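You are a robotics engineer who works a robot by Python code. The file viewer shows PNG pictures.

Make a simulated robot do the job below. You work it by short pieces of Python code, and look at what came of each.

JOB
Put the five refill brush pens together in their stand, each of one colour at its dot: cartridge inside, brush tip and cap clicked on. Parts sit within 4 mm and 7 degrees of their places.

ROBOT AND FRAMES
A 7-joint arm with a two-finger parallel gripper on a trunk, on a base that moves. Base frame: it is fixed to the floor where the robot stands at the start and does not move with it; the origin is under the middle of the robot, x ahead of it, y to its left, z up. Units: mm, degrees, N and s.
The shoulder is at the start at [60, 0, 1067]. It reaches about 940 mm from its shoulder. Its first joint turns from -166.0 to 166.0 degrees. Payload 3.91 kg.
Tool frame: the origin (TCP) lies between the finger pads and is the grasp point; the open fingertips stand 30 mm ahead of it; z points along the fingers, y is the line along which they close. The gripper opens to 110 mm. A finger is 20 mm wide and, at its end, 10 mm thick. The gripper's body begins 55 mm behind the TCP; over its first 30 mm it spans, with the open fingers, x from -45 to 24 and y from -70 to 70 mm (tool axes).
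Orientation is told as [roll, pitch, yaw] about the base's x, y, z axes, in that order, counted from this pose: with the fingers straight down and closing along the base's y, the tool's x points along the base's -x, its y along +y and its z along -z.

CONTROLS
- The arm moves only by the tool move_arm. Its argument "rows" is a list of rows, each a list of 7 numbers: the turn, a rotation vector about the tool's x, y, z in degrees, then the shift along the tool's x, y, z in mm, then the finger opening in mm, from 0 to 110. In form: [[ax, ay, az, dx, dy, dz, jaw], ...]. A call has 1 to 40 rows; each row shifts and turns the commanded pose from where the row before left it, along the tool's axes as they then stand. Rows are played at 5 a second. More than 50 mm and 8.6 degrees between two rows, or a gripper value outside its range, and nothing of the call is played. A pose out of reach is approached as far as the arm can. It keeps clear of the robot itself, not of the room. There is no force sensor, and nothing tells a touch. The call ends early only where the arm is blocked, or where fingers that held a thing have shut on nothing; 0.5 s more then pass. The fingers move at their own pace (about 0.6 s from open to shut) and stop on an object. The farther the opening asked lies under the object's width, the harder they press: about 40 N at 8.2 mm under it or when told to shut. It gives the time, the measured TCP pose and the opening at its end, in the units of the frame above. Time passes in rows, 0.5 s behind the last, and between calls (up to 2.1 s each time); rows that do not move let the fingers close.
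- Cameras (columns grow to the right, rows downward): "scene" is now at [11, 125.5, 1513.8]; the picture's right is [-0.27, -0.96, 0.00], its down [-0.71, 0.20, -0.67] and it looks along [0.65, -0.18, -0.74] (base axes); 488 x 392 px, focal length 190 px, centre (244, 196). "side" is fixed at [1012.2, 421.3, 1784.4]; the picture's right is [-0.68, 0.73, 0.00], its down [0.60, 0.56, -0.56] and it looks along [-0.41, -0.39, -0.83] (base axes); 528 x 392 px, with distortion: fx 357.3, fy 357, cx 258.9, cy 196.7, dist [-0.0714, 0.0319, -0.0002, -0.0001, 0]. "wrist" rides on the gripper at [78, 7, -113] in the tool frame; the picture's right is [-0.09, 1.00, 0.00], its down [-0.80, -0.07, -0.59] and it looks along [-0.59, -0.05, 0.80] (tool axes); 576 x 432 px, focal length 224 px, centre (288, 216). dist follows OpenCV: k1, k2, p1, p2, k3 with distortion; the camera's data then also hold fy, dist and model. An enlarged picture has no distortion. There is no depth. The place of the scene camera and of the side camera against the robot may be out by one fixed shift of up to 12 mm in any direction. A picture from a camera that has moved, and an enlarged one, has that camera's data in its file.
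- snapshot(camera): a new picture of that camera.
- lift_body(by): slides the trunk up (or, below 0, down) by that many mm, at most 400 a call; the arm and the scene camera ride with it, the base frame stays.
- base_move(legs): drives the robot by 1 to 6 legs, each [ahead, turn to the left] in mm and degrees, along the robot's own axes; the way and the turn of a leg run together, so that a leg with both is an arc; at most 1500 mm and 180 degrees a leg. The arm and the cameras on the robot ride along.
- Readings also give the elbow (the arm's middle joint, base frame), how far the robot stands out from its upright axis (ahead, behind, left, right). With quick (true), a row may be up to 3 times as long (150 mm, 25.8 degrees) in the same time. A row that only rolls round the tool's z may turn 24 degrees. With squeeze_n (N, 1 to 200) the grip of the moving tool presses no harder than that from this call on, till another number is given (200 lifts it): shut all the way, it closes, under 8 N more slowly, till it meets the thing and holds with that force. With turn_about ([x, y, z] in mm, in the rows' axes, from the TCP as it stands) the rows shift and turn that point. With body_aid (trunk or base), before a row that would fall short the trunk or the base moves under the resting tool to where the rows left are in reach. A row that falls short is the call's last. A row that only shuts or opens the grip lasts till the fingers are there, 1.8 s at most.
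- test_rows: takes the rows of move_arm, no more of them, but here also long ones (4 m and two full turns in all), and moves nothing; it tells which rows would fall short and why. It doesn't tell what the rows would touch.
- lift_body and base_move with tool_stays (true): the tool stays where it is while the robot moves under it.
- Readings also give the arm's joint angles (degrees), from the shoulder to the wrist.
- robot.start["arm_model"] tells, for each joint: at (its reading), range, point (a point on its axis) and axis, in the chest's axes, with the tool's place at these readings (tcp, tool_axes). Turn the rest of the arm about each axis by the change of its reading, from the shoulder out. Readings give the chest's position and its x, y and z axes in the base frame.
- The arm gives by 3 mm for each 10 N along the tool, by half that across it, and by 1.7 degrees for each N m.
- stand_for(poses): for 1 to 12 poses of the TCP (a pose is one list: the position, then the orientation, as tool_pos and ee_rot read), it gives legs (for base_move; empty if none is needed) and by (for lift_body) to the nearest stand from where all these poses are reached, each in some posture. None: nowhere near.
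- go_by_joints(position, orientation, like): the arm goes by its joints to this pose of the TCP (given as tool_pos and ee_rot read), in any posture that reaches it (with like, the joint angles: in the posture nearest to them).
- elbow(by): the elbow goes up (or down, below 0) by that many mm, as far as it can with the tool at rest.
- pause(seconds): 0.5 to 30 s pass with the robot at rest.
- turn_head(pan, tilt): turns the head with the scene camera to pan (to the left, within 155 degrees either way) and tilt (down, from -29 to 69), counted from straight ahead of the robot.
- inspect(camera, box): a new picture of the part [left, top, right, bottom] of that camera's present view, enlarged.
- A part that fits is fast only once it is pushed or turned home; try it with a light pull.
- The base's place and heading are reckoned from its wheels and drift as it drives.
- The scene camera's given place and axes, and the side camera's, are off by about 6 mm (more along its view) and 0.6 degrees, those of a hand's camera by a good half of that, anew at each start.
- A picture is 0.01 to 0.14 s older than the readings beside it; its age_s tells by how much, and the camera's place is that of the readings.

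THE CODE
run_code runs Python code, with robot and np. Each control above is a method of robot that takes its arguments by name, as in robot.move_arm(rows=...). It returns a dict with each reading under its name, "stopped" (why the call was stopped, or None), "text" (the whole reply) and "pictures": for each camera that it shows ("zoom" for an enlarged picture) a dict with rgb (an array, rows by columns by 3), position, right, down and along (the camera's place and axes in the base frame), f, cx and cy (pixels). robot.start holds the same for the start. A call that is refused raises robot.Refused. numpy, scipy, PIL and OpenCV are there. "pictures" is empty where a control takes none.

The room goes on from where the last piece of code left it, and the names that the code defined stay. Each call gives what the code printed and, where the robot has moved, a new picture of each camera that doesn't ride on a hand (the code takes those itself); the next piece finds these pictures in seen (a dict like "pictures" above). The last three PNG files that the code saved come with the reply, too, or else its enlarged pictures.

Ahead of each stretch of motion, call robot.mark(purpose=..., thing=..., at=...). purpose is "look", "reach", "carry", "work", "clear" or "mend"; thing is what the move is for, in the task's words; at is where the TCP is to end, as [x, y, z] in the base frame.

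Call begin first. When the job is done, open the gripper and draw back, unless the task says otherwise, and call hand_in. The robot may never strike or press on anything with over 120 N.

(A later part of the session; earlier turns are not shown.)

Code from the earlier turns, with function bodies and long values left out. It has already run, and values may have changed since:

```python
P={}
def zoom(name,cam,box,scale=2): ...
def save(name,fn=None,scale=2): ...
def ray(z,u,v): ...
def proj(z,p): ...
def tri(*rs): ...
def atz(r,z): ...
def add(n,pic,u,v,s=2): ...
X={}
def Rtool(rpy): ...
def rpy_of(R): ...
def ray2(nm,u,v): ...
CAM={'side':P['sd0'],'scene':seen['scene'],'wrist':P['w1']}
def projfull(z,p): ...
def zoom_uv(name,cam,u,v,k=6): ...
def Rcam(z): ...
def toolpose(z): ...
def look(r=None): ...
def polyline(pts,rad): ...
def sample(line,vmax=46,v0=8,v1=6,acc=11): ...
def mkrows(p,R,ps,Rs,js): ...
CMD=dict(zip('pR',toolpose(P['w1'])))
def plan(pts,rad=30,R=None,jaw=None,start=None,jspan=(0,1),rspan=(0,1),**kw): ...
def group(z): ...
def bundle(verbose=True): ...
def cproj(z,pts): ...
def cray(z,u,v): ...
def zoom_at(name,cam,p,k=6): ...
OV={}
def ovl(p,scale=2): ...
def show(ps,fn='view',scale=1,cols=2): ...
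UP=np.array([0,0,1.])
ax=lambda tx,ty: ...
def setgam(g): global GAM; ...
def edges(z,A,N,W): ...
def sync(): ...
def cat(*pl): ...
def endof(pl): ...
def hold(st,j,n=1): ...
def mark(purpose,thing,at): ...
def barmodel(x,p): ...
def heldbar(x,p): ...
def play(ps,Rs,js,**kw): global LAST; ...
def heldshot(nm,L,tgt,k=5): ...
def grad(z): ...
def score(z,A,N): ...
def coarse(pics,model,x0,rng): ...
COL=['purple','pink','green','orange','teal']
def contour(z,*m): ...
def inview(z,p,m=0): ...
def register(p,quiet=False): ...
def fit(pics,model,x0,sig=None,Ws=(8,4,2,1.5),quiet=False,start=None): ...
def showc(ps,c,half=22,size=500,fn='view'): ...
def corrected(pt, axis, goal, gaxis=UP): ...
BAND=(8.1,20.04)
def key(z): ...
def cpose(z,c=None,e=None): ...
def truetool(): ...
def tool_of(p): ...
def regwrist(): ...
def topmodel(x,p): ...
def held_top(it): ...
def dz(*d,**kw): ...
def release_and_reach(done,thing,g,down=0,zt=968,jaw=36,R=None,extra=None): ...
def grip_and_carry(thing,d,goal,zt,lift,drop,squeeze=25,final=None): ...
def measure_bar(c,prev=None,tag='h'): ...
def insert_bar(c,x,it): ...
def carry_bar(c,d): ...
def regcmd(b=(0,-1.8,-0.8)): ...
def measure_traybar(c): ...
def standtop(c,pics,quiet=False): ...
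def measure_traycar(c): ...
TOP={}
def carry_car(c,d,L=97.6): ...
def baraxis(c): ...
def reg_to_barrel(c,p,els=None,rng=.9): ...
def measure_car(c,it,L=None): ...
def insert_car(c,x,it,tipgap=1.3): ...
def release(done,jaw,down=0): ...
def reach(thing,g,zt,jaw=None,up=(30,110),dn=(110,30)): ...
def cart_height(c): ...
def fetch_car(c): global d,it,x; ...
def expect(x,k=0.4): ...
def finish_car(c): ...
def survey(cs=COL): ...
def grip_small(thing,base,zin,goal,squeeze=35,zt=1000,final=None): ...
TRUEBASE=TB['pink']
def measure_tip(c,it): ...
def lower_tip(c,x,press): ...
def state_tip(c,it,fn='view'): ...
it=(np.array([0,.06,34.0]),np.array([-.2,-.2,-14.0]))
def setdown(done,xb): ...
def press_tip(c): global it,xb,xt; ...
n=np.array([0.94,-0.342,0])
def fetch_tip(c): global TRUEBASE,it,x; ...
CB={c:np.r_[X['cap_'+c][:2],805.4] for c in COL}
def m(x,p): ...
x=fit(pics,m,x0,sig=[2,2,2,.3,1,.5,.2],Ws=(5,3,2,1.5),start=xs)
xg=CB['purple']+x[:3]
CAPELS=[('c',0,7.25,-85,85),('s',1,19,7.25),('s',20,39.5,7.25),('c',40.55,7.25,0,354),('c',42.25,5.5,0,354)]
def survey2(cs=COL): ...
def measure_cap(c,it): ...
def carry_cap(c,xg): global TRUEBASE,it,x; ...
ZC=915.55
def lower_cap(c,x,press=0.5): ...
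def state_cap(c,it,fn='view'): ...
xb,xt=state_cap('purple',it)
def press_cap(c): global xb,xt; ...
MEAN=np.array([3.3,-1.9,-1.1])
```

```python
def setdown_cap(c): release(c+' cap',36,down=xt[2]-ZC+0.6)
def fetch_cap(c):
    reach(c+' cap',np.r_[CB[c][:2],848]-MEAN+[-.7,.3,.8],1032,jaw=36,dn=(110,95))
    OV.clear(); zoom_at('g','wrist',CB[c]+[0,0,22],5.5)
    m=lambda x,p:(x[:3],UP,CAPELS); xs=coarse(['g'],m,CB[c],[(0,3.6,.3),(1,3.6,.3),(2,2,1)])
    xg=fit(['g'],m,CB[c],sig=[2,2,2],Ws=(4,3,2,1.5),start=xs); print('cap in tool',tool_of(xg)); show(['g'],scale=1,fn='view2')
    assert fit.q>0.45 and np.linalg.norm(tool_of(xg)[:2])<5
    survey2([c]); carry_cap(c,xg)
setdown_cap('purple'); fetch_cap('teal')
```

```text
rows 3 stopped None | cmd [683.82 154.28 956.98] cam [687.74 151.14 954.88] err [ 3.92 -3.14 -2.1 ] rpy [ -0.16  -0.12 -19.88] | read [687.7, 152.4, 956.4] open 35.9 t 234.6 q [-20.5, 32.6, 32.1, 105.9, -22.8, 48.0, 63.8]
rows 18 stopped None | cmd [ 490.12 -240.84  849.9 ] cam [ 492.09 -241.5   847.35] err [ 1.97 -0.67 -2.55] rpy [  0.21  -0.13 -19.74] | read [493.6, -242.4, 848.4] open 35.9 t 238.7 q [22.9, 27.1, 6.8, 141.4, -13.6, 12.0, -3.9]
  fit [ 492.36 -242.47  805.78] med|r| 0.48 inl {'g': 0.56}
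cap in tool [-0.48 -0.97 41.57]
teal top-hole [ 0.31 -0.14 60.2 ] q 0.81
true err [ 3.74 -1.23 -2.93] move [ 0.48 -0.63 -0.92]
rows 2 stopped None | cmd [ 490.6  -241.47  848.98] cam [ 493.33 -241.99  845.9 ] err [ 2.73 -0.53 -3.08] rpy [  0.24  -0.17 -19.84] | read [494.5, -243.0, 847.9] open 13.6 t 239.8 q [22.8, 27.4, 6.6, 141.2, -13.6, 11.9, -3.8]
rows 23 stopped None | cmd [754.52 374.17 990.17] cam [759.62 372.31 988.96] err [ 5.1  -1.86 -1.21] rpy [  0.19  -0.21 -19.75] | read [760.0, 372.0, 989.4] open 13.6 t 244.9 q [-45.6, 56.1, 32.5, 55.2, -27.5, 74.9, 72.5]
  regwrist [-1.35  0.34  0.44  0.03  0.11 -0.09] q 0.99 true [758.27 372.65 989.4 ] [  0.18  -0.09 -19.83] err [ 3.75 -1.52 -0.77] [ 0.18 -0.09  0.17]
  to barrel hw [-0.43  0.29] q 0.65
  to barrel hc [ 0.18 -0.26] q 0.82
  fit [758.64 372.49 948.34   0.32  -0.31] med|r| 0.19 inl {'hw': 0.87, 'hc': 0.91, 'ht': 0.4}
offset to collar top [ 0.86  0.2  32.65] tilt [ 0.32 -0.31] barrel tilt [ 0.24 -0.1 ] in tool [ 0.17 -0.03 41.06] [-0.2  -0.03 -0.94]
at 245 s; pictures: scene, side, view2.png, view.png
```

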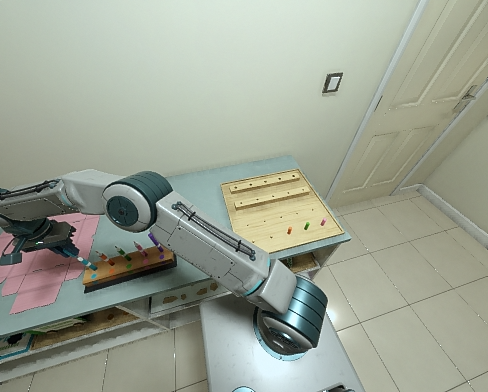

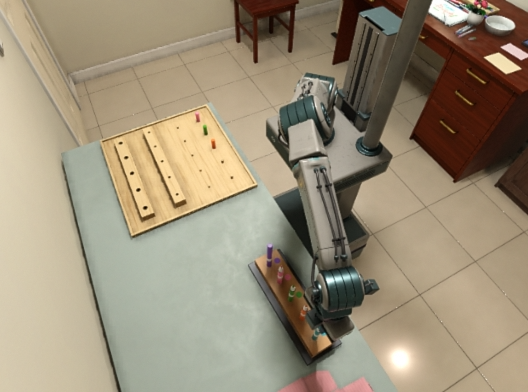

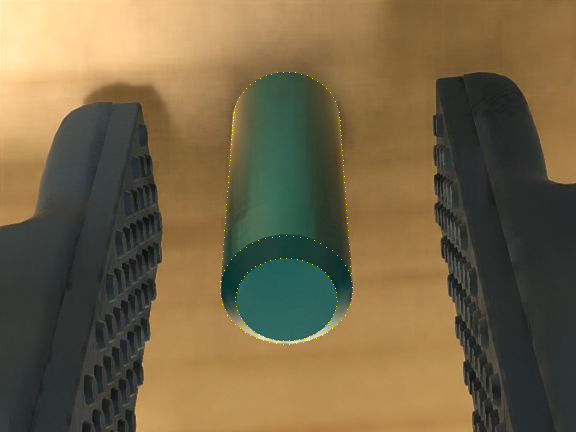

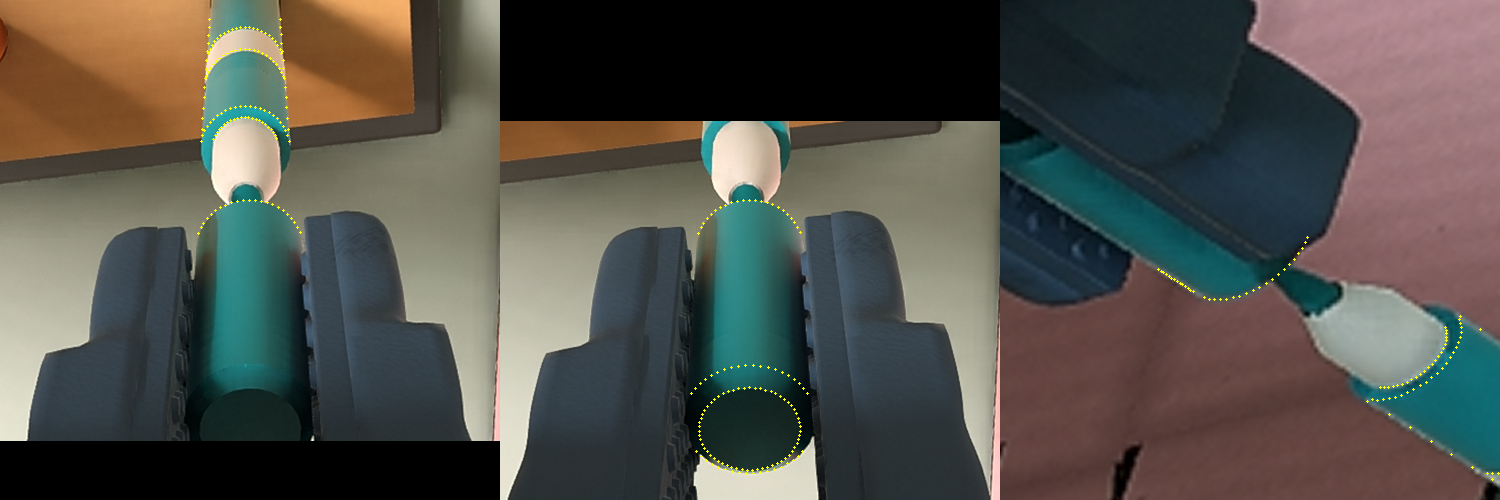

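```python
def do_cap(c):
    global xb,xt
    lower_cap(c,x); xb,xt=state_cap(c,it,'view0'); press_cap(c)
do_cap('teal')
```

```text
rows 8 stopped None | cmd [753.6  374.4  957.05] cam [757.74 372.86 957.67] err [ 4.15 -1.54  0.63] rpy [  0.2   -0.07 -19.79] | read [759.0, 373.7, 959.2] open 13.6 t 246.7 q [-45.6, 57.6, 31.6, 57.5, -27.8, 71.2, 73.2]
  regwrist [-0.55  0.16  0.36  0.03  0.04 -0.05] q 0.99 true [757.19 373.02 958.03] [  0.21  -0.02 -19.84] err [ 3.59 -1.38  0.98] [0.39 0.25 0.16]
  fit [757.54 372.7  897.36] med|r| 0.33 inl {'hw': 0.82, 'hc': 0.67}
  fit [757.09 373.22 917.07   0.34  -0.37] med|r| 0.28 inl {'ht': 0.43}
barrel top - hole [ 0.15  0.24 59.86] | cap base - collar top [-0.49  0.46  1.71] z over seat 1.52 tilt [ 0.34 -0.37] | cap in tool [ 0.18 -0.   40.96]
rows 4 stopped None | cmd [753.81 373.87 949.11] cam [757.1  372.1  956.02] err [ 3.29 -1.77  6.91] rpy [  0.48  -0.2  -19.93] | read [758.7, 372.0, 956.9] open 13.6 t 247.6 q [-45.4, 57.5, 31.5, 58.1, -27.8, 70.4, 73.2]
  regwrist [ 0.05 -0.53  0.24 -0.02  0.01  0.07] q 0.98 true [757.14 371.57 956.27] [  0.46  -0.2  -19.87] err [ 3.34 -2.3   7.16] [0.64 0.07 0.13]
  fit [757.49 371.83 896.93] med|r| 0.36 inl {'hw': 0.83, 'hc': 0.6}
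  fit [757.18 371.87 915.3    0.13  -0.52] med|r| 0.22 inl {'ht': 0.49}
barrel top - hole [ 0.1  -0.63 59.43] | cap base - collar top [-0.33  0.19  0.37] z over seat -0.25 tilt [ 0.13 -0.52] | cap in tool [ 0.2  -0.03 40.97]
rows 3 stopped None | cmd [753.81 373.87 960.67] cam [757.68 372.12 961.2 ] err [ 3.87 -1.75  0.54] rpy [  0.21  -0.1  -19.82] | read [756.6, 372.1, 961.1] open 13.6 t 248.6 q [-45.6, 57.1, 31.5, 57.8, -27.5, 71.2, 73.1]
  regwrist [-0.73 -0.23 -0.27  0.04  0.03 -0.04] q 0.98 true [756.95 371.89 960.93] [  0.24  -0.05 -19.87] err [ 3.14 -1.98  0.27] [0.42 0.22 0.13]
  fit [757.08 372.   901.52] med|r| 0.39 inl {'hw': 0.82, 'hc': 0.5}
  fit [756.85 372.09 919.98   0.33  -0.37] med|r| 0.22 inl {'ht': 0.47}
barrel top - hole [-0.31 -0.45 64.02] | cap base - collar top [-0.16  0.2   0.46] z over seat 4.43 tilt [ 0.33 -0.37] | cap in tool [ 0.2  -0.01 40.96]
CLICKED teal pen lift 3.969297887156017
at 249 s; pictures: scene, side, view0.png, view.png
```

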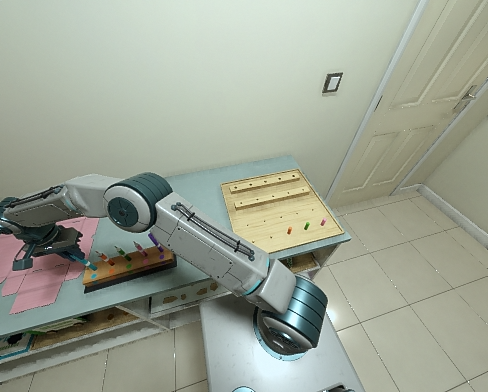

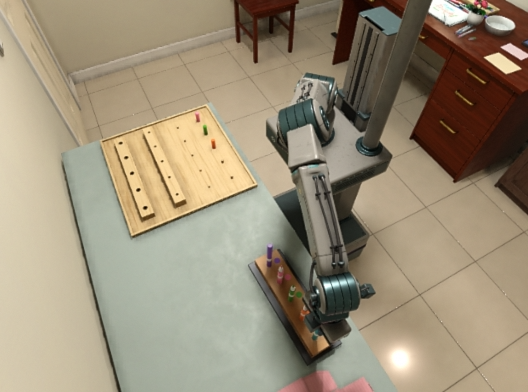

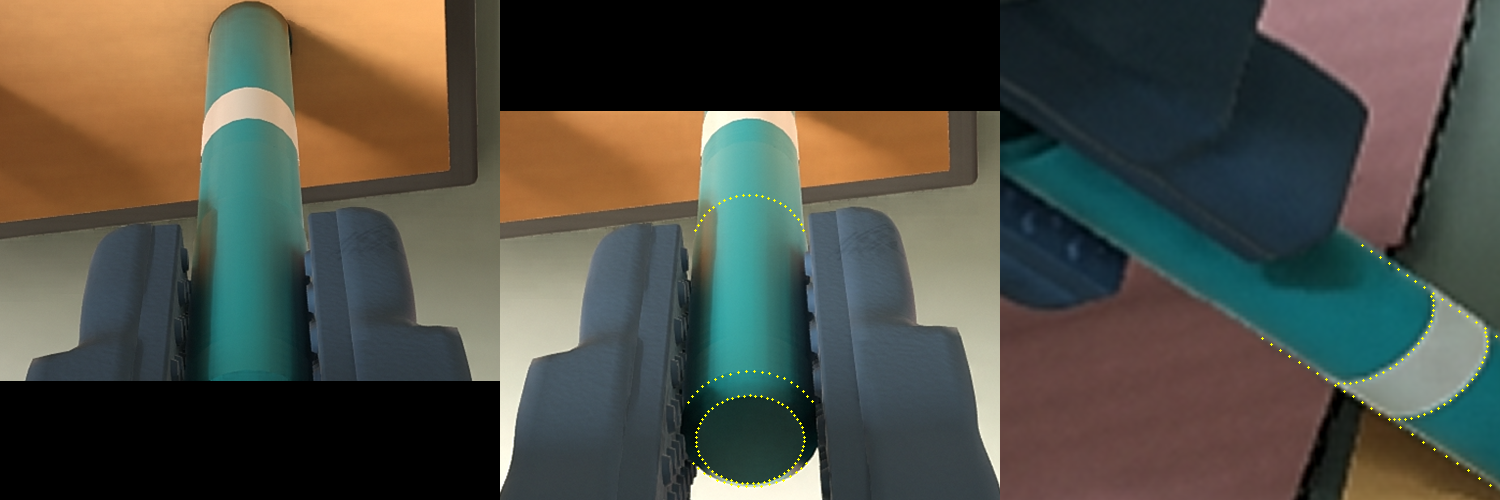

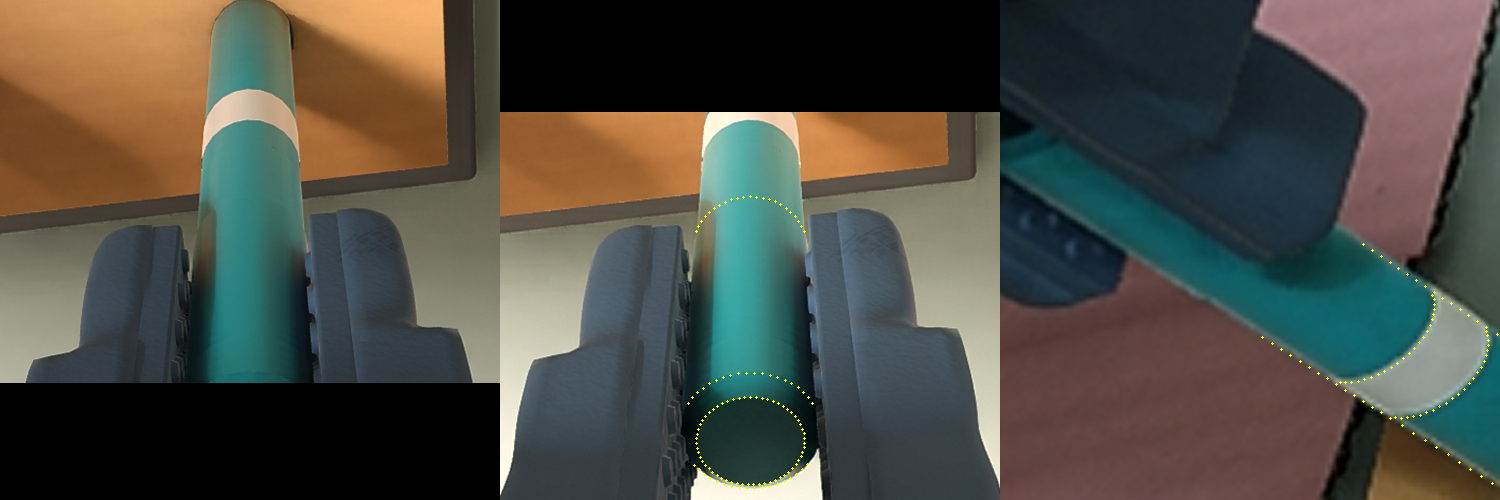

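```python
MEAN=np.array([3.3,-1.8,-0.7])
setdown_cap('teal'); fetch_cap('orange')
```

```text
rows 3 stopped None | cmd [753.81 373.87 955.64] cam [758.86 372.28 954.5 ] err [ 5.05 -1.59 -1.14] rpy [  0.2   -0.16 -19.88] | read [759.0, 373.2, 956.5] open 35.3 t 249.4 q [-45.7, 57.6, 31.3, 57.7, -27.6, 70.9, 73.1]
rows 25 stopped None | cmd [ 462.66 -315.85  849.5 ] cam [ 465.79 -318.64  845.11] err [ 3.13 -2.79 -4.39] rpy [  0.26  -0.03 -19.82] | read [467.8, -317.5, 845.4] open 35.3 t 254.9 q [34.8, 29.6, 6.0, 135.5, -10.4, 15.4, -19.8]
  fit [ 464.44 -317.92  805.41] med|r| 0.34 inl {'g': 0.7}
cap in tool [ 1.53  0.03 39.69]
orange top-hole [ 0.31 -0.21 60.27] q 0.81
true err [ 5.35 -2.81 -4.41] move [-0.32  0.21 -0.55]
rows 1 stopped None | cmd [ 462.34 -315.64  848.95] cam [ 466.07 -317.4   845.11] err [ 3.73 -1.76 -3.84] rpy [  0.15  -0.02 -19.87] | read [467.6, -318.9, 845.9] open 13.5 t 256.0 q [34.8, 29.7, 5.9, 135.5, -10.4, 15.2, -19.8]
rows 23 stopped None | cmd [736.74 318.9  989.2 ] cam [739.48 315.58 991.01] err [ 2.74 -3.32  1.81] rpy [  0.14  -0.17 -19.79] | read [740.6, 315.3, 990.5] open 13.5 t 261.1 q [-37.5, 47.7, 34.3, 72.8, -26.9, 67.2, 73.0]
  regwrist [-0.72 -0.46 -0.22 -0.01  0.05 -0.04] q 1.00 true [738.76 315.13 990.78] [  0.12  -0.12 -19.83] err [ 2.02 -3.77  1.58] [ 0.12 -0.12  0.17]
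  to barrel hw [-0.48  0.26] q 0.58
  to barrel hc [-0.02 -0.25] q 0.73
  fit [738.16 315.21 950.96   0.37  -0.11] med|r| 0.17 inl {'hw': 1.0, 'hc': 0.79, 'ht': 0.68}
offset to collar top [-1.84 -1.92 35.19] tilt [ 0.37 -0.11] barrel tilt [ 0.24 -0.16] in tool [ 1.22 -0.12 39.82] [ 0.85 -0.02 -2.18]
at 261 s; pictures: scene, side, view2.png, view.png
```

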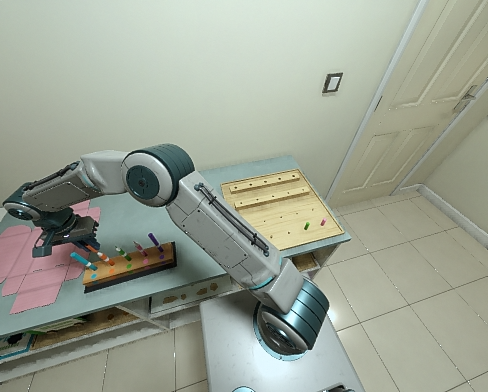

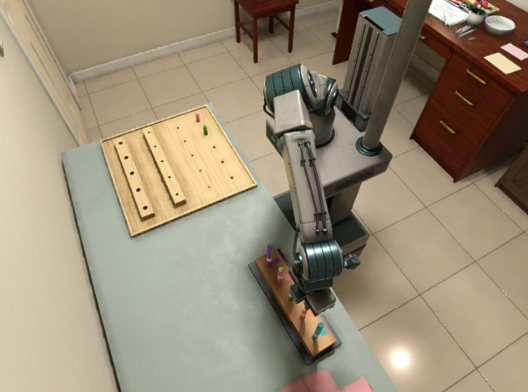

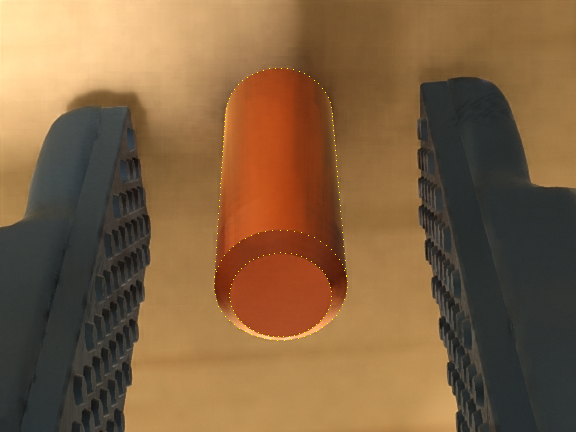

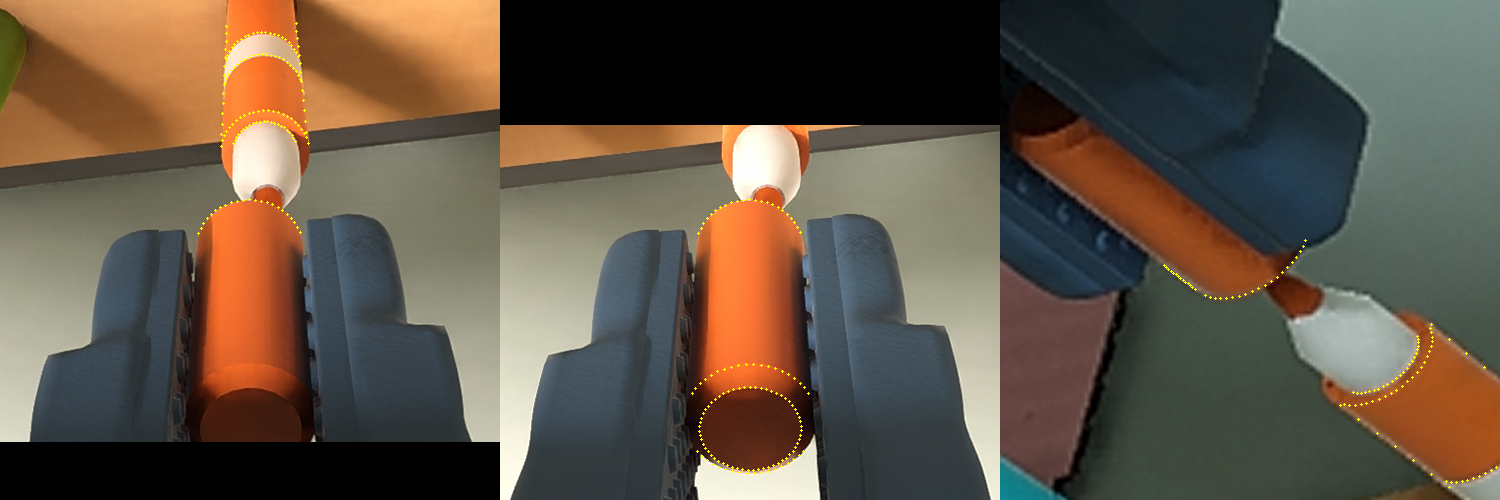

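```python
do_cap('orange')
```

```text
rows 8 stopped None | cmd [737.62 319.95 954.43] cam [741.75 317.59 956.  ] err [ 4.13 -2.36  1.57] rpy [  0.22  -0.02 -19.82] | read [742.5, 317.7, 957.3] open 13.5 t 262.9 q [-38.3, 50.3, 32.9, 73.6, -27.7, 63.8, 73.5]
  regwrist [-0.22 -0.55  0.54  0.    0.02 -0.04] q 1.00 true [741.53 317.04 956.55] [  0.21  -0.   -19.86] err [ 3.91 -2.91  2.11] [0.16 0.25 0.14]
  fit [740.05 317.38 897.5 ] med|r| 0.19 inl {'hw': 0.83, 'hc': 0.71}
  fit [740.35 317.52 916.84   0.42  -0.26] med|r| 0.19 inl {'ht': 0.65}
barrel top - hole [ 0.43 -0.01 60.  ] | cap base - collar top [0.2  0.14 1.34] z over seat 1.29 tilt [ 0.42 -0.26] | cap in tool [ 1.27 -0.1  39.7 ]
rows 4 stopped None | cmd [737.11 319.86 947.45] cam [742.13 318.47 954.28] err [ 5.03 -1.39  6.83] rpy [  0.38  -0.24 -19.87] | read [741.9, 317.4, 956.2] open 13.5 t 263.9 q [-38.4, 50.4, 32.8, 73.8, -27.8, 63.3, 73.6]
  regwrist [-1.42 -1.17  0.84 -0.04  0.1  -0.02] q 0.97 true [740.71 317.3  955.12] [  0.31  -0.16 -19.89] err [ 3.61 -2.56  7.67] [0.25 0.09 0.11]
  fit [739.93 317.61 896.98] med|r| 0.25 inl {'hw': 0.81, 'hc': 0.67}
  fit [739.69 317.79 915.4    0.23  -0.29] med|r| 0.22 inl {'ht': 0.57}
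barrel top - hole [ 0.31  0.23 59.48] | cap base - collar top [-0.32  0.12  0.42] z over seat -0.15 tilt [ 0.23 -0.29] | cap in tool [ 1.24 -0.11 39.72]
rows 3 stopped None | cmd [737.11 319.86 959.12] cam [741.35 317.79 959.32] err [ 4.24 -2.07  0.21] rpy [  0.33  -0.19 -19.82] | read [742.0, 317.8, 960.3] open 13.5 t 264.8 q [-38.3, 49.8, 32.8, 73.9, -27.5, 63.6, 73.5]
  regwrist [-0.8  -0.63 -0.19  0.01  0.04 -0.06] q 0.99 true [740.54 317.16 959.13] [  0.33  -0.15 -19.88] err [ 3.44 -2.7   0.01] [0.28 0.1  0.12]
  fit [739.79 317.64 901.08] med|r| 0.32 inl {'hw': 0.64, 'hc': 0.78}
  fit [739.5  317.67 919.42   0.24  -0.32] med|r| 0.22 inl {'ht': 0.58}
barrel top - hole [ 0.17  0.25 63.58] | cap base - collar top [-0.33 -0.03  0.33] z over seat 3.87 tilt [ 0.24 -0.32] | cap in tool [ 1.26 -0.1  39.71]
CLICKED orange pen lift 3.5348215772787626
at 265 s; pictures: scene, side, view0.png, view.png
```

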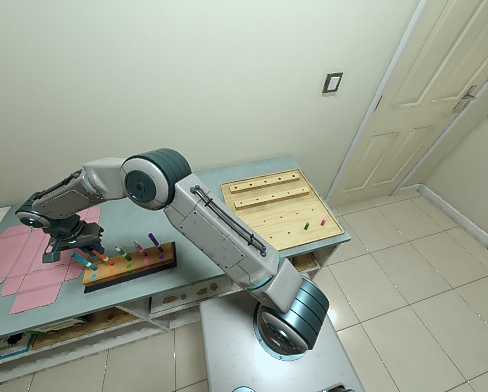

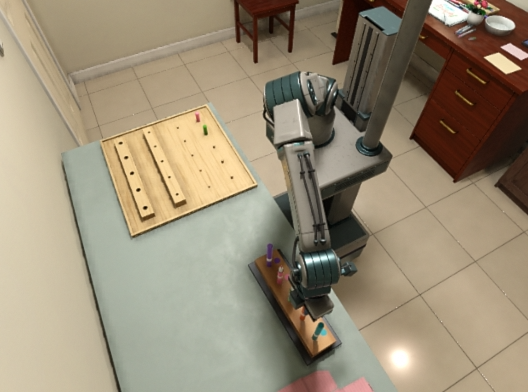

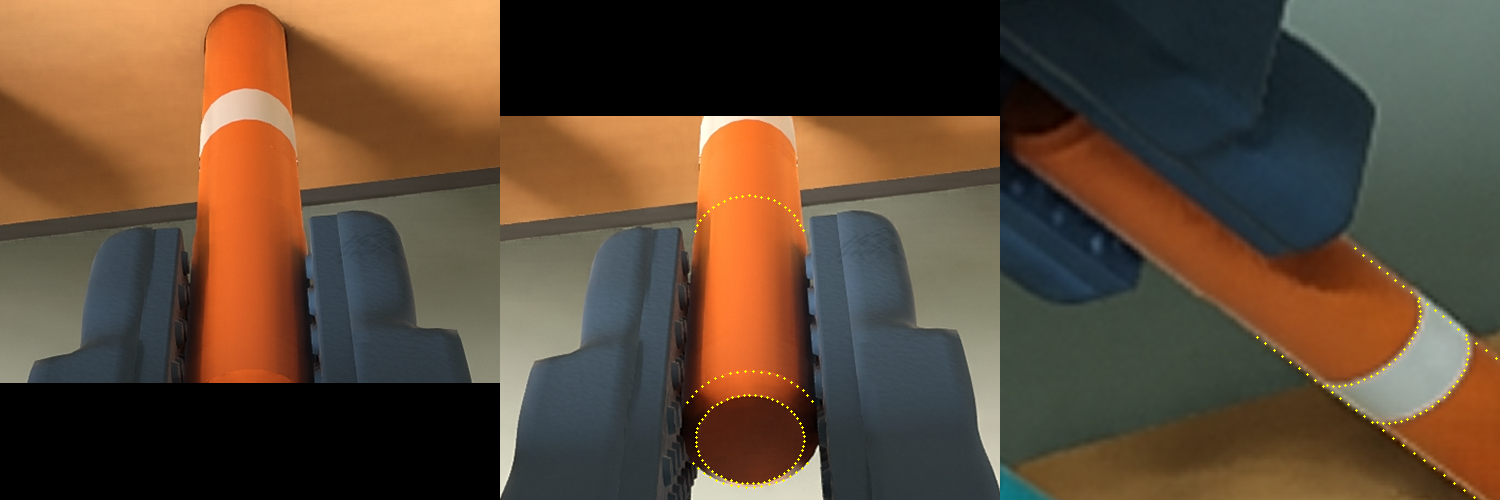

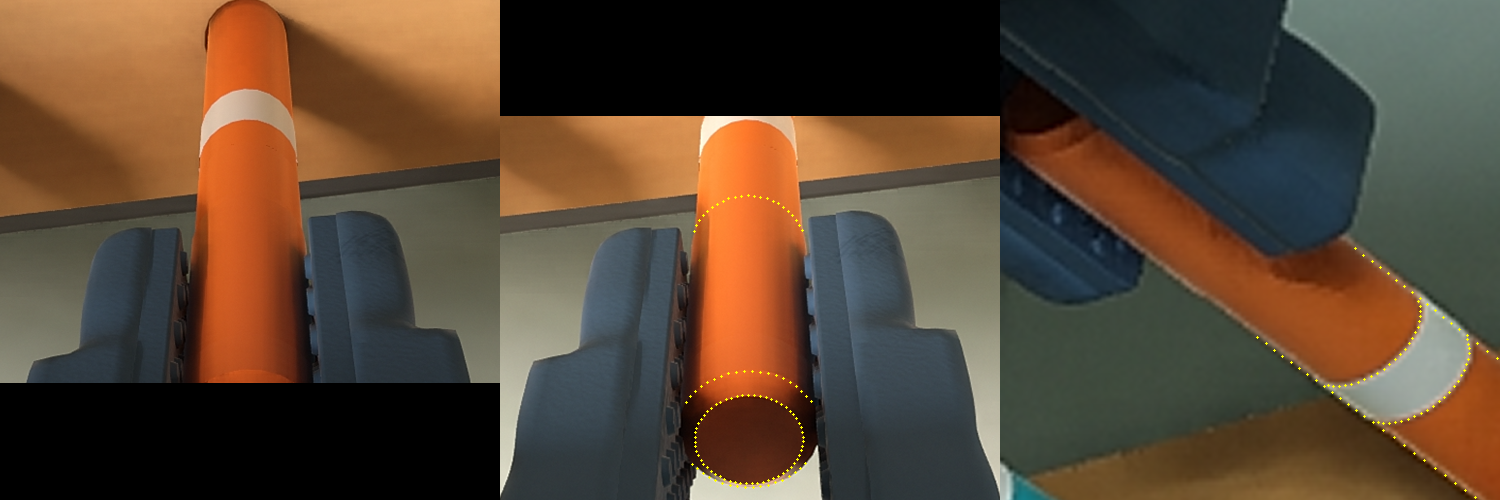

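```python
MEAN=np.array([3.4,-2.3,-0.6])
setdown_cap('orange'); fetch_cap('green')
```

```text
rows 3 stopped None | cmd [737.11 319.86 954.65] cam [742.31 316.56 954.89] err [ 5.21 -3.3   0.24] rpy [  0.27  -0.09 -19.81] | read [742.4, 316.2, 954.9] open 35.9 t 265.7 q [-37.6, 50.4, 34.0, 74.0, -28.6, 63.7, 74.1]
rows 25 stopped None | cmd [ 434.89 -390.47  849.4 ] cam [ 441.69 -394.13  844.37] err [ 6.8  -3.66 -5.03] rpy [  0.41  -0.09 -19.85] | read [443.0, -393.7, 845.6] open 35.9 t 271.1 q [44.4, 33.1, 5.8, 126.8, -8.2, 20.6, -32.1]
  fit [ 437.61 -392.99  805.87] med|r| 0.39 inl {'g': 0.59}
cap in tool [ 4.28 -0.59 38.49]
green top-hole [ 0.39  0.32 60.16] q 0.79
true err [ 8.18 -3.74 -5.5 ] move [-1.69  0.42  0.05]
rows 2 stopped None | cmd [ 433.2  -390.05  849.45] cam [ 438.85 -393.14  843.81] err [ 5.65 -3.09 -5.64] rpy [  0.28  -0.03 -19.93] | read [439.7, -392.2, 844.7] open 13.7 t 272.4 q [44.7, 33.0, 5.8, 127.1, -8.2, 20.4, -32.3]
rows 24 stopped None | cmd [719.01 265.03 989.1 ] cam [724.69 261.67 988.02] err [ 5.67 -3.36 -1.08] rpy [  0.28  -0.11 -19.95] | read [725.1, 261.6, 988.5] open 13.6 t 277.5 q [-30.0, 42.0, 36.4, 85.1, -26.7, 61.4, 71.9]
  regwrist [-0.36 -0.56  0.3  -0.03  0.04  0.03] q 0.98 true [724.32 261.11 988.32] [  0.23  -0.08 -19.93] err [ 5.31 -3.92 -0.78] [ 0.23 -0.08  0.07]
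  to barrel hw [-0.24  0.19] q 0.72
  to barrel hc [ 0.1  -0.08] q 0.78
  fit [723.37 261.49 949.04   0.62  -0.45] med|r| 0.22 inl {'hw': 0.91, 'hc': 0.47, 'ht': 0.38}
offset to collar top [ 1.01 -1.21 33.38] tilt [ 0.62 -0.45] barrel tilt [0.3  0.24] in tool [ 1.37 -0.03 39.28] [ 0.76 -0.02 -2.72]
at 278 s; pictures: scene, side, view2.png, view.png
```

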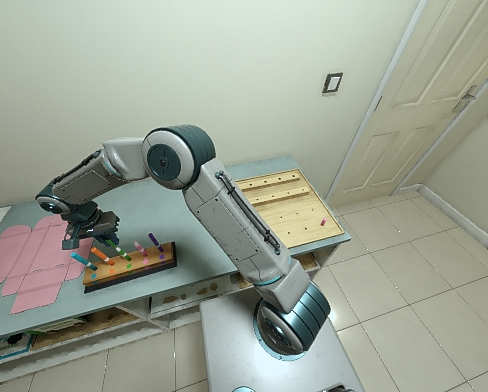

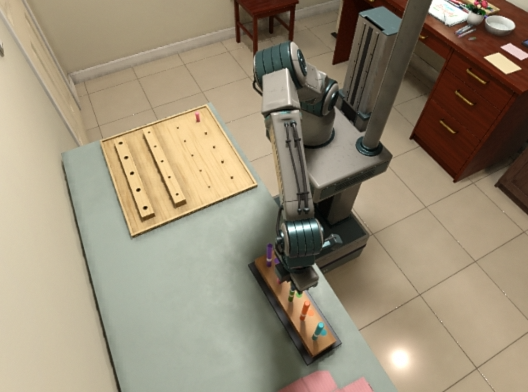

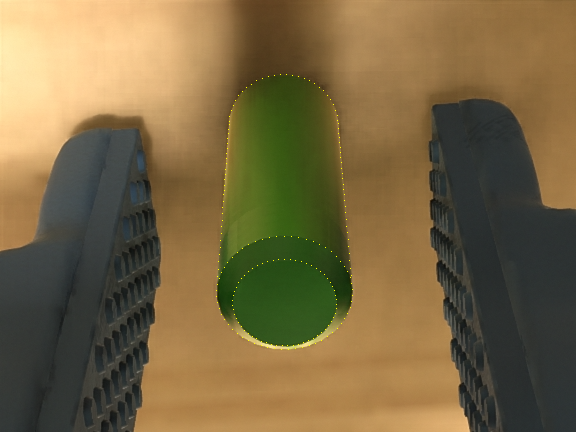

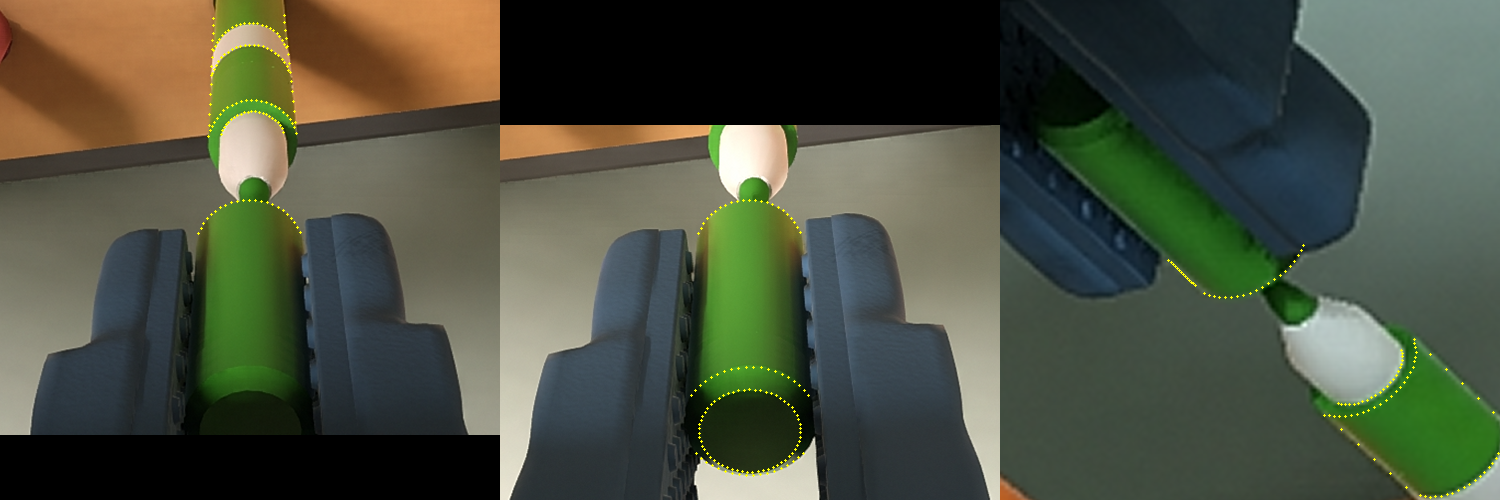

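```python
MEAN=np.array([4.6,-3.1,-0.9])
do_cap('green')
```

```text
rows 8 stopped None | cmd [717.85 266.07 955.18] cam [723.  263.4 954.8] err [ 5.14 -2.67 -0.38] rpy [  0.15  -0.6  -19.96] | read [723.4, 263.2, 955.1] open 13.6 t 279.4 q [-31.4, 43.9, 34.6, 87.1, -28.3, 57.4, 73.5]
  regwrist [-1.38 -0.31  1.12 -0.01  0.11  0.05] q 0.95 true [721.62 263.09 955.92] [  0.1   -0.5  -19.91] err [ 3.76 -2.98  0.74] [0.47 0.14 0.09]
  fit [721.17 263.25 897.52] med|r| 0.29 inl {'hw': 0.63, 'hc': 0.84}
  fit [720.65 263.48 916.76   0.24  -0.16] med|r| 0.31 inl {'ht': 0.41}
barrel top - hole [-0.71  0.95 60.02] | cap base - collar top [-0.35  0.01  1.25] z over seat 1.21 tilt [ 0.24 -0.16] | cap in tool [ 1.39 -0.03 39.15]
rows 4 stopped None | cmd [718.72 265.24 947.11] cam [724.25 262.95 953.69] err [ 5.54 -2.29  6.58] rpy [  0.27  -0.75 -19.94] | read [724.1, 263.4, 954.6] open 13.6 t 280.5 q [-31.5, 44.3, 34.4, 86.7, -28.4, 57.3, 73.4]
  regwrist [-1.16 -0.04  0.39  0.01  0.08  0.05] q 0.99 true [723.09 262.91 954.08] [  0.25  -0.66 -19.88] err [ 4.38 -2.33  6.97] [ 0.62 -0.02  0.11]
  fit [722.28 263.27 897.09] med|r| 0.26 inl {'hw': 0.6, 'hc': 0.85}
  fit [722.26 263.33 914.88   0.04  -0.26] med|r| 0.31 inl {'ht': 0.33}
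barrel top - hole [ 0.4   0.97 59.59] | cap base - collar top [-0.12 -0.17 -0.21] z over seat -0.67 tilt [ 0.04 -0.26] | cap in tool [ 1.38 -0.06 39.19]
rows 3 stopped None | cmd [718.72 265.24 958.28] cam [724.38 263.37 957.65] err [ 5.66 -1.87 -0.63] rpy [  0.18  -0.49 -19.85] | read [724.6, 262.0, 957.6] open 13.6 t 281.5 q [-31.3, 43.9, 34.4, 86.7, -28.0, 57.8, 73.1]
  regwrist [-1.06 -1.35 -0.83 -0.06  0.06 -0.04] q 0.95 true [723.32 262.02 956.82] [  0.1   -0.45 -19.89] err [ 4.6  -3.22 -1.46] [0.47 0.19 0.11]
  fit [722.44 262.33 899.51] med|r| 0.23 inl {'hw': 0.62, 'hc': 0.81}
  fit [722.29 262.4  917.63   0.31  -0.21] med|r| 0.36 inl {'ht': 0.32}
barrel top - hole [ 0.56  0.03 62.01] | cap base - collar top [-0.28  0.06  0.13] z over seat 2.08 tilt [ 0.31 -0.21] | cap in tool [ 1.41 -0.06 39.18]
CLICKED green pen lift 1.9555538420981975
at 282 s; pictures: scene, side, view0.png, view.png
```

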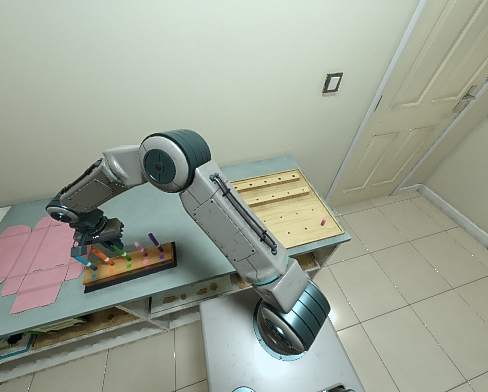

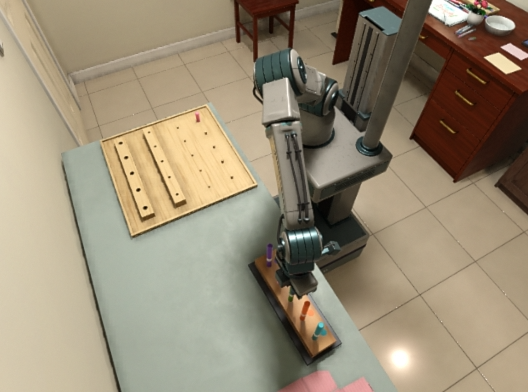

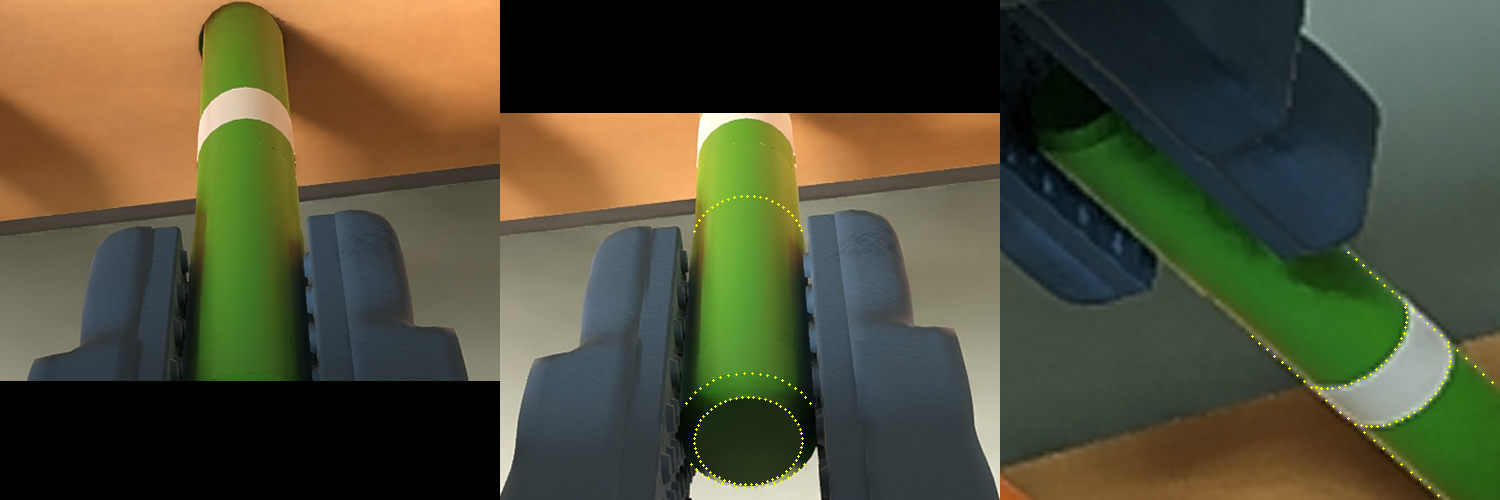

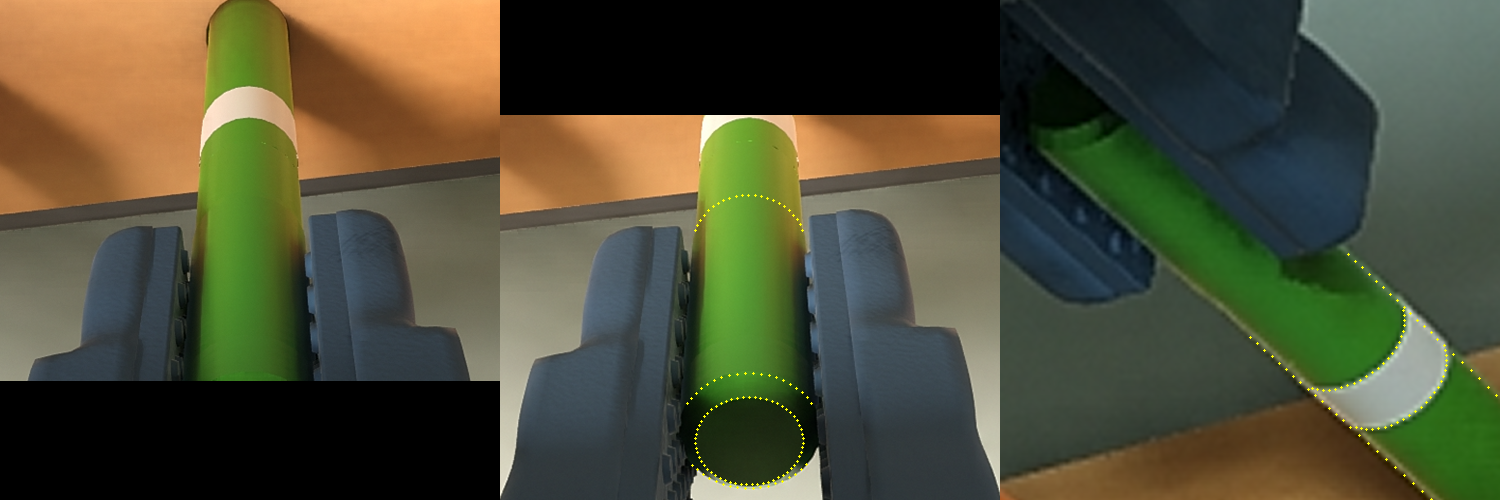

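```python
release('green cap',36,down=3.2)
c='pink'
MEAN=np.array([4.7,-3.0,-1.2])
reach('pink cap',np.r_[CB[c][:2],848]-[6.2,-3.2,-3.8],1032,jaw=36,dn=(110,95))
OV.clear(); zoom_at('g','wrist',CB[c]+[0,0,22],5.5)
m=lambda x,p:(x[:3],UP,CAPELS); xs=coarse(['g'],m,CB[c],[(0,3.6,.3),(1,3.6,.3),(2,2,1)])
xg=fit(['g'],m,CB[c],sig=[2,2,2],Ws=(4,3,2,1.5),start=xs); print('cap in tool',tool_of(xg)); show(['g'],scale=1,fn='view2')
assert fit.q>0.45 and np.linalg.norm(tool_of(xg)[:2])<5
survey2([c]); carry_cap(c,xg)
```

```text
rows 3 stopped None | cmd [718.72 265.24 955.08] cam [724.33 263.02 955.27] err [ 5.62 -2.22  0.2 ] rpy [  0.05  -0.79 -19.85] | read [725.1, 262.4, 955.4] open 35.7 t 282.6 q [-31.6, 44.0, 34.1, 86.8, -28.3, 57.4, 73.4]
rows 26 stopped None | cmd [ 405.11 -465.1   851.8 ] cam [ 411.65 -466.09  845.49] err [ 6.54 -0.99 -6.31] rpy [  0.38  -0.17 -19.8 ] | read [411.8, -467.0, 846.7] open 35.7 t 288.2 q [52.2, 36.8, 5.6, 117.1, -6.6, 26.5, -42.0]
  fit [ 410.45 -467.63  805.34] med|r| 0.43 inl {'g': 0.65}
cap in tool [ 0.73 -2.12 40.14]
pink top-hole [-0.13 -0.09 60.24] q 0.80
true err [ 7.4  -1.66 -6.24] move [ 0.15 -0.87 -1.68]
rows 2 stopped None | cmd [ 405.26 -465.97  850.12] cam [ 411.33 -467.43  844.55] err [ 6.07 -1.46 -5.57] rpy [  0.38  -0.22 -19.81] | read [411.3, -467.5, 845.0] open 13.6 t 289.3 q [52.3, 37.1, 5.6, 116.8, -6.6, 26.5, -42.1]
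rows 24 stopped None | cmd [699.25 210.08 989.7 ] cam [706.91 209.69 991.16] err [ 7.65 -0.39  1.46] rpy [  0.44  -0.3  -19.84] | read [706.9, 208.7, 991.0] open 13.6 t 294.6 q [-23.0, 36.2, 37.9, 95.4, -25.6, 56.9, 69.4]
  regwrist [-1.16 -0.71 -1.04 -0.02  0.07 -0.05] q 1.00 true [705.74 208.98 990.12] [  0.4   -0.24 -19.89] err [ 6.49 -1.1   0.42] [ 0.4  -0.24  0.11]
  to barrel hw [-0.3   0.11] q 0.83
  to barrel hc [ 0.05 -0.2 ] q 0.91
  fit [705.62 209.19 950.87   0.3   -0.38] med|r| 0.21 inl {'hw': 0.96, 'hc': 0.47, 'ht': 0.67}
offset to collar top [ 1.65  2.09 35.13] tilt [ 0.3  -0.38] barrel tilt [-0.1  -0.07] in tool [ 0.67 -0.12 39.24] [ 0.19 -0.02 -2.76]
at 295 s; pictures: scene, side, view2.png, view.png
```

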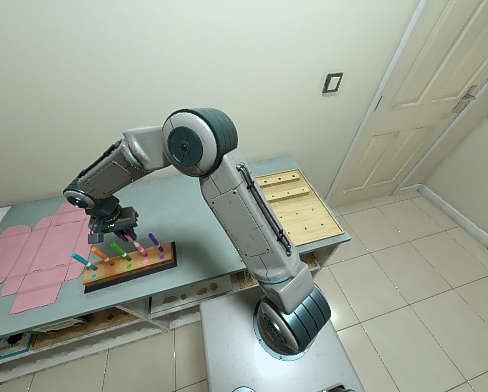

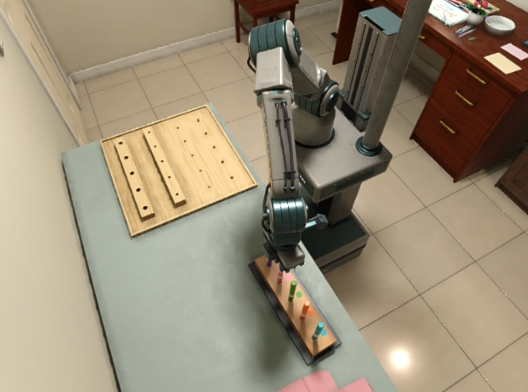

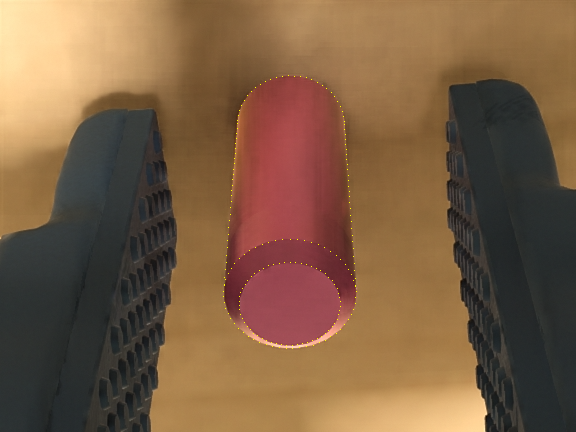

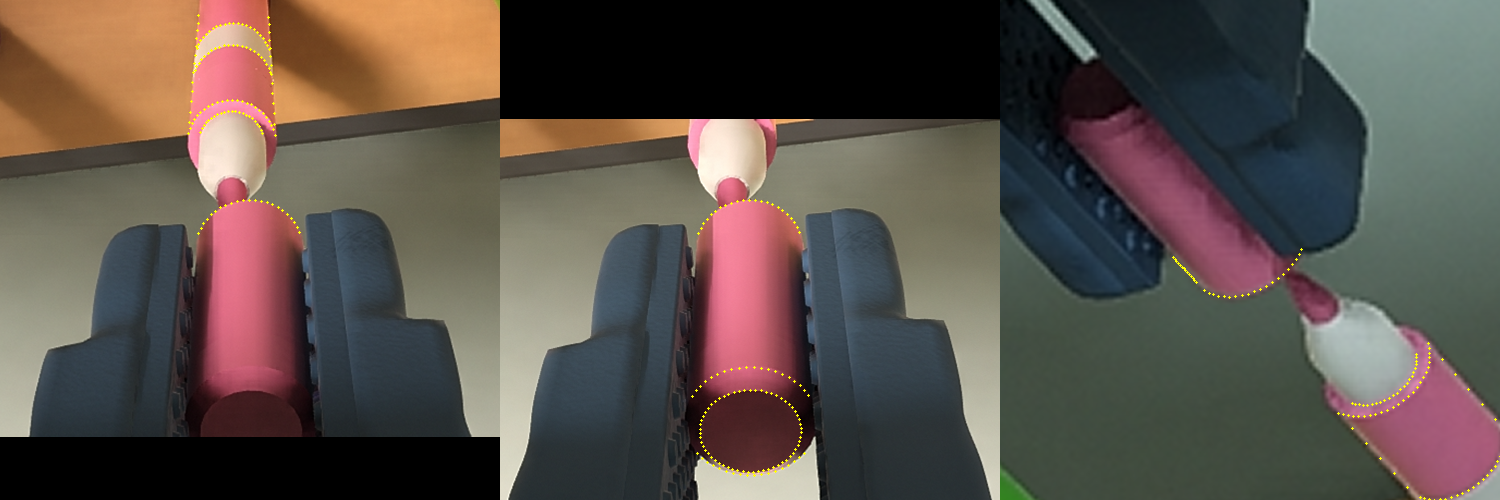

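```python
MEAN=np.array([5.3,-2.3,-1.0])
do_cap('pink')
```

```text
rows 8 stopped None | cmd [698.01 208.88 954.59] cam [704.31 206.87 955.7 ] err [ 6.3  -2.01  1.11] rpy [  0.46  -0.26 -19.9 ] | read [704.4, 207.8, 956.8] open 13.6 t 296.5 q [-24.0, 38.4, 35.9, 97.8, -27.3, 52.4, 70.7]
  regwrist [-1.24 -0.35  0.94 -0.01  0.1   0.01] q 1.00 true [703.07 206.52 956.64] [  0.41  -0.18 -19.89] err [ 5.05 -2.36  2.06] [0.62 0.27 0.11]
  fit [703.19 207.12 897.76] med|r| 0.30 inl {'hw': 0.81, 'hc': 0.8}
  fit [702.56 206.91 917.44   0.38  -0.47] med|r| 0.21 inl {'ht': 0.56}
barrel top - hole [-0.94 -0.08 60.26] | cap base - collar top [-0.41 -0.19  1.68] z over seat 1.89 tilt [ 0.38 -0.47] | cap in tool [ 0.73 -0.09 39.2 ]
rows 4 stopped None | cmd [699.11 209.08 947.25] cam [705.37 205.3  953.88] err [ 6.26 -3.78  6.63] rpy [  0.59  -0.25 -19.93] | read [707.0, 206.9, 954.4] open 13.6 t 297.7 q [-24.1, 38.7, 35.7, 97.5, -27.4, 52.2, 70.6]
  regwrist [-0.55  1.14  0.91  0.08  0.05  0.03] q 1.00 true [704.83 206.44 954.79] [  0.65  -0.18 -19.9 ] err [ 5.71 -2.64  7.53] [0.86 0.26 0.1 ]
  fit [704.52 207.01 897.33] med|r| 0.22 inl {'hw': 0.83, 'hc': 0.81}
  fit [704.4  206.95 915.57   0.27  -0.67] med|r| 0.19 inl {'ht': 0.57}
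barrel top - hole [ 0.38 -0.19 59.83] | cap base - collar top [-0.21 -0.02  0.24] z over seat 0.02 tilt [ 0.27 -0.67] | cap in tool [ 0.69 -0.11 39.21]
rows 3 stopped None | cmd [699.11 209.08 959.09] cam [705.75 205.4  959.71] err [ 6.63 -3.68  0.62] rpy [  0.34  -0.4  -19.8 ] | read [705.9, 205.0, 960.9] open 13.6 t 298.6 q [-24.0, 38.1, 35.8, 97.4, -27.0, 52.8, 70.3]
  regwrist [-0.92  0.43 -0.56  0.05  0.05 -0.08] q 1.00 true [704.83 205.83 959.14] [  0.38  -0.33 -19.87] err [ 5.72 -3.25  0.06] [0.58 0.11 0.13]
  fit [704.79 206.1  901.11] med|r| 0.25 inl {'hw': 0.73, 'hc': 0.71}
  fit [704.45 206.13 919.94   0.22  -0.36] med|r| 0.18 inl {'ht': 0.57}
barrel top - hole [ 0.66 -1.1  63.61] | cap base - collar top [-0.5   0.3   0.83] z over seat 4.39 tilt [ 0.22 -0.36] | cap in tool [ 0.69 -0.11 39.2 ]
CLICKED pink pen lift 3.5592507352334906
at 299 s; pictures: scene, side, view0.png, view.png
```

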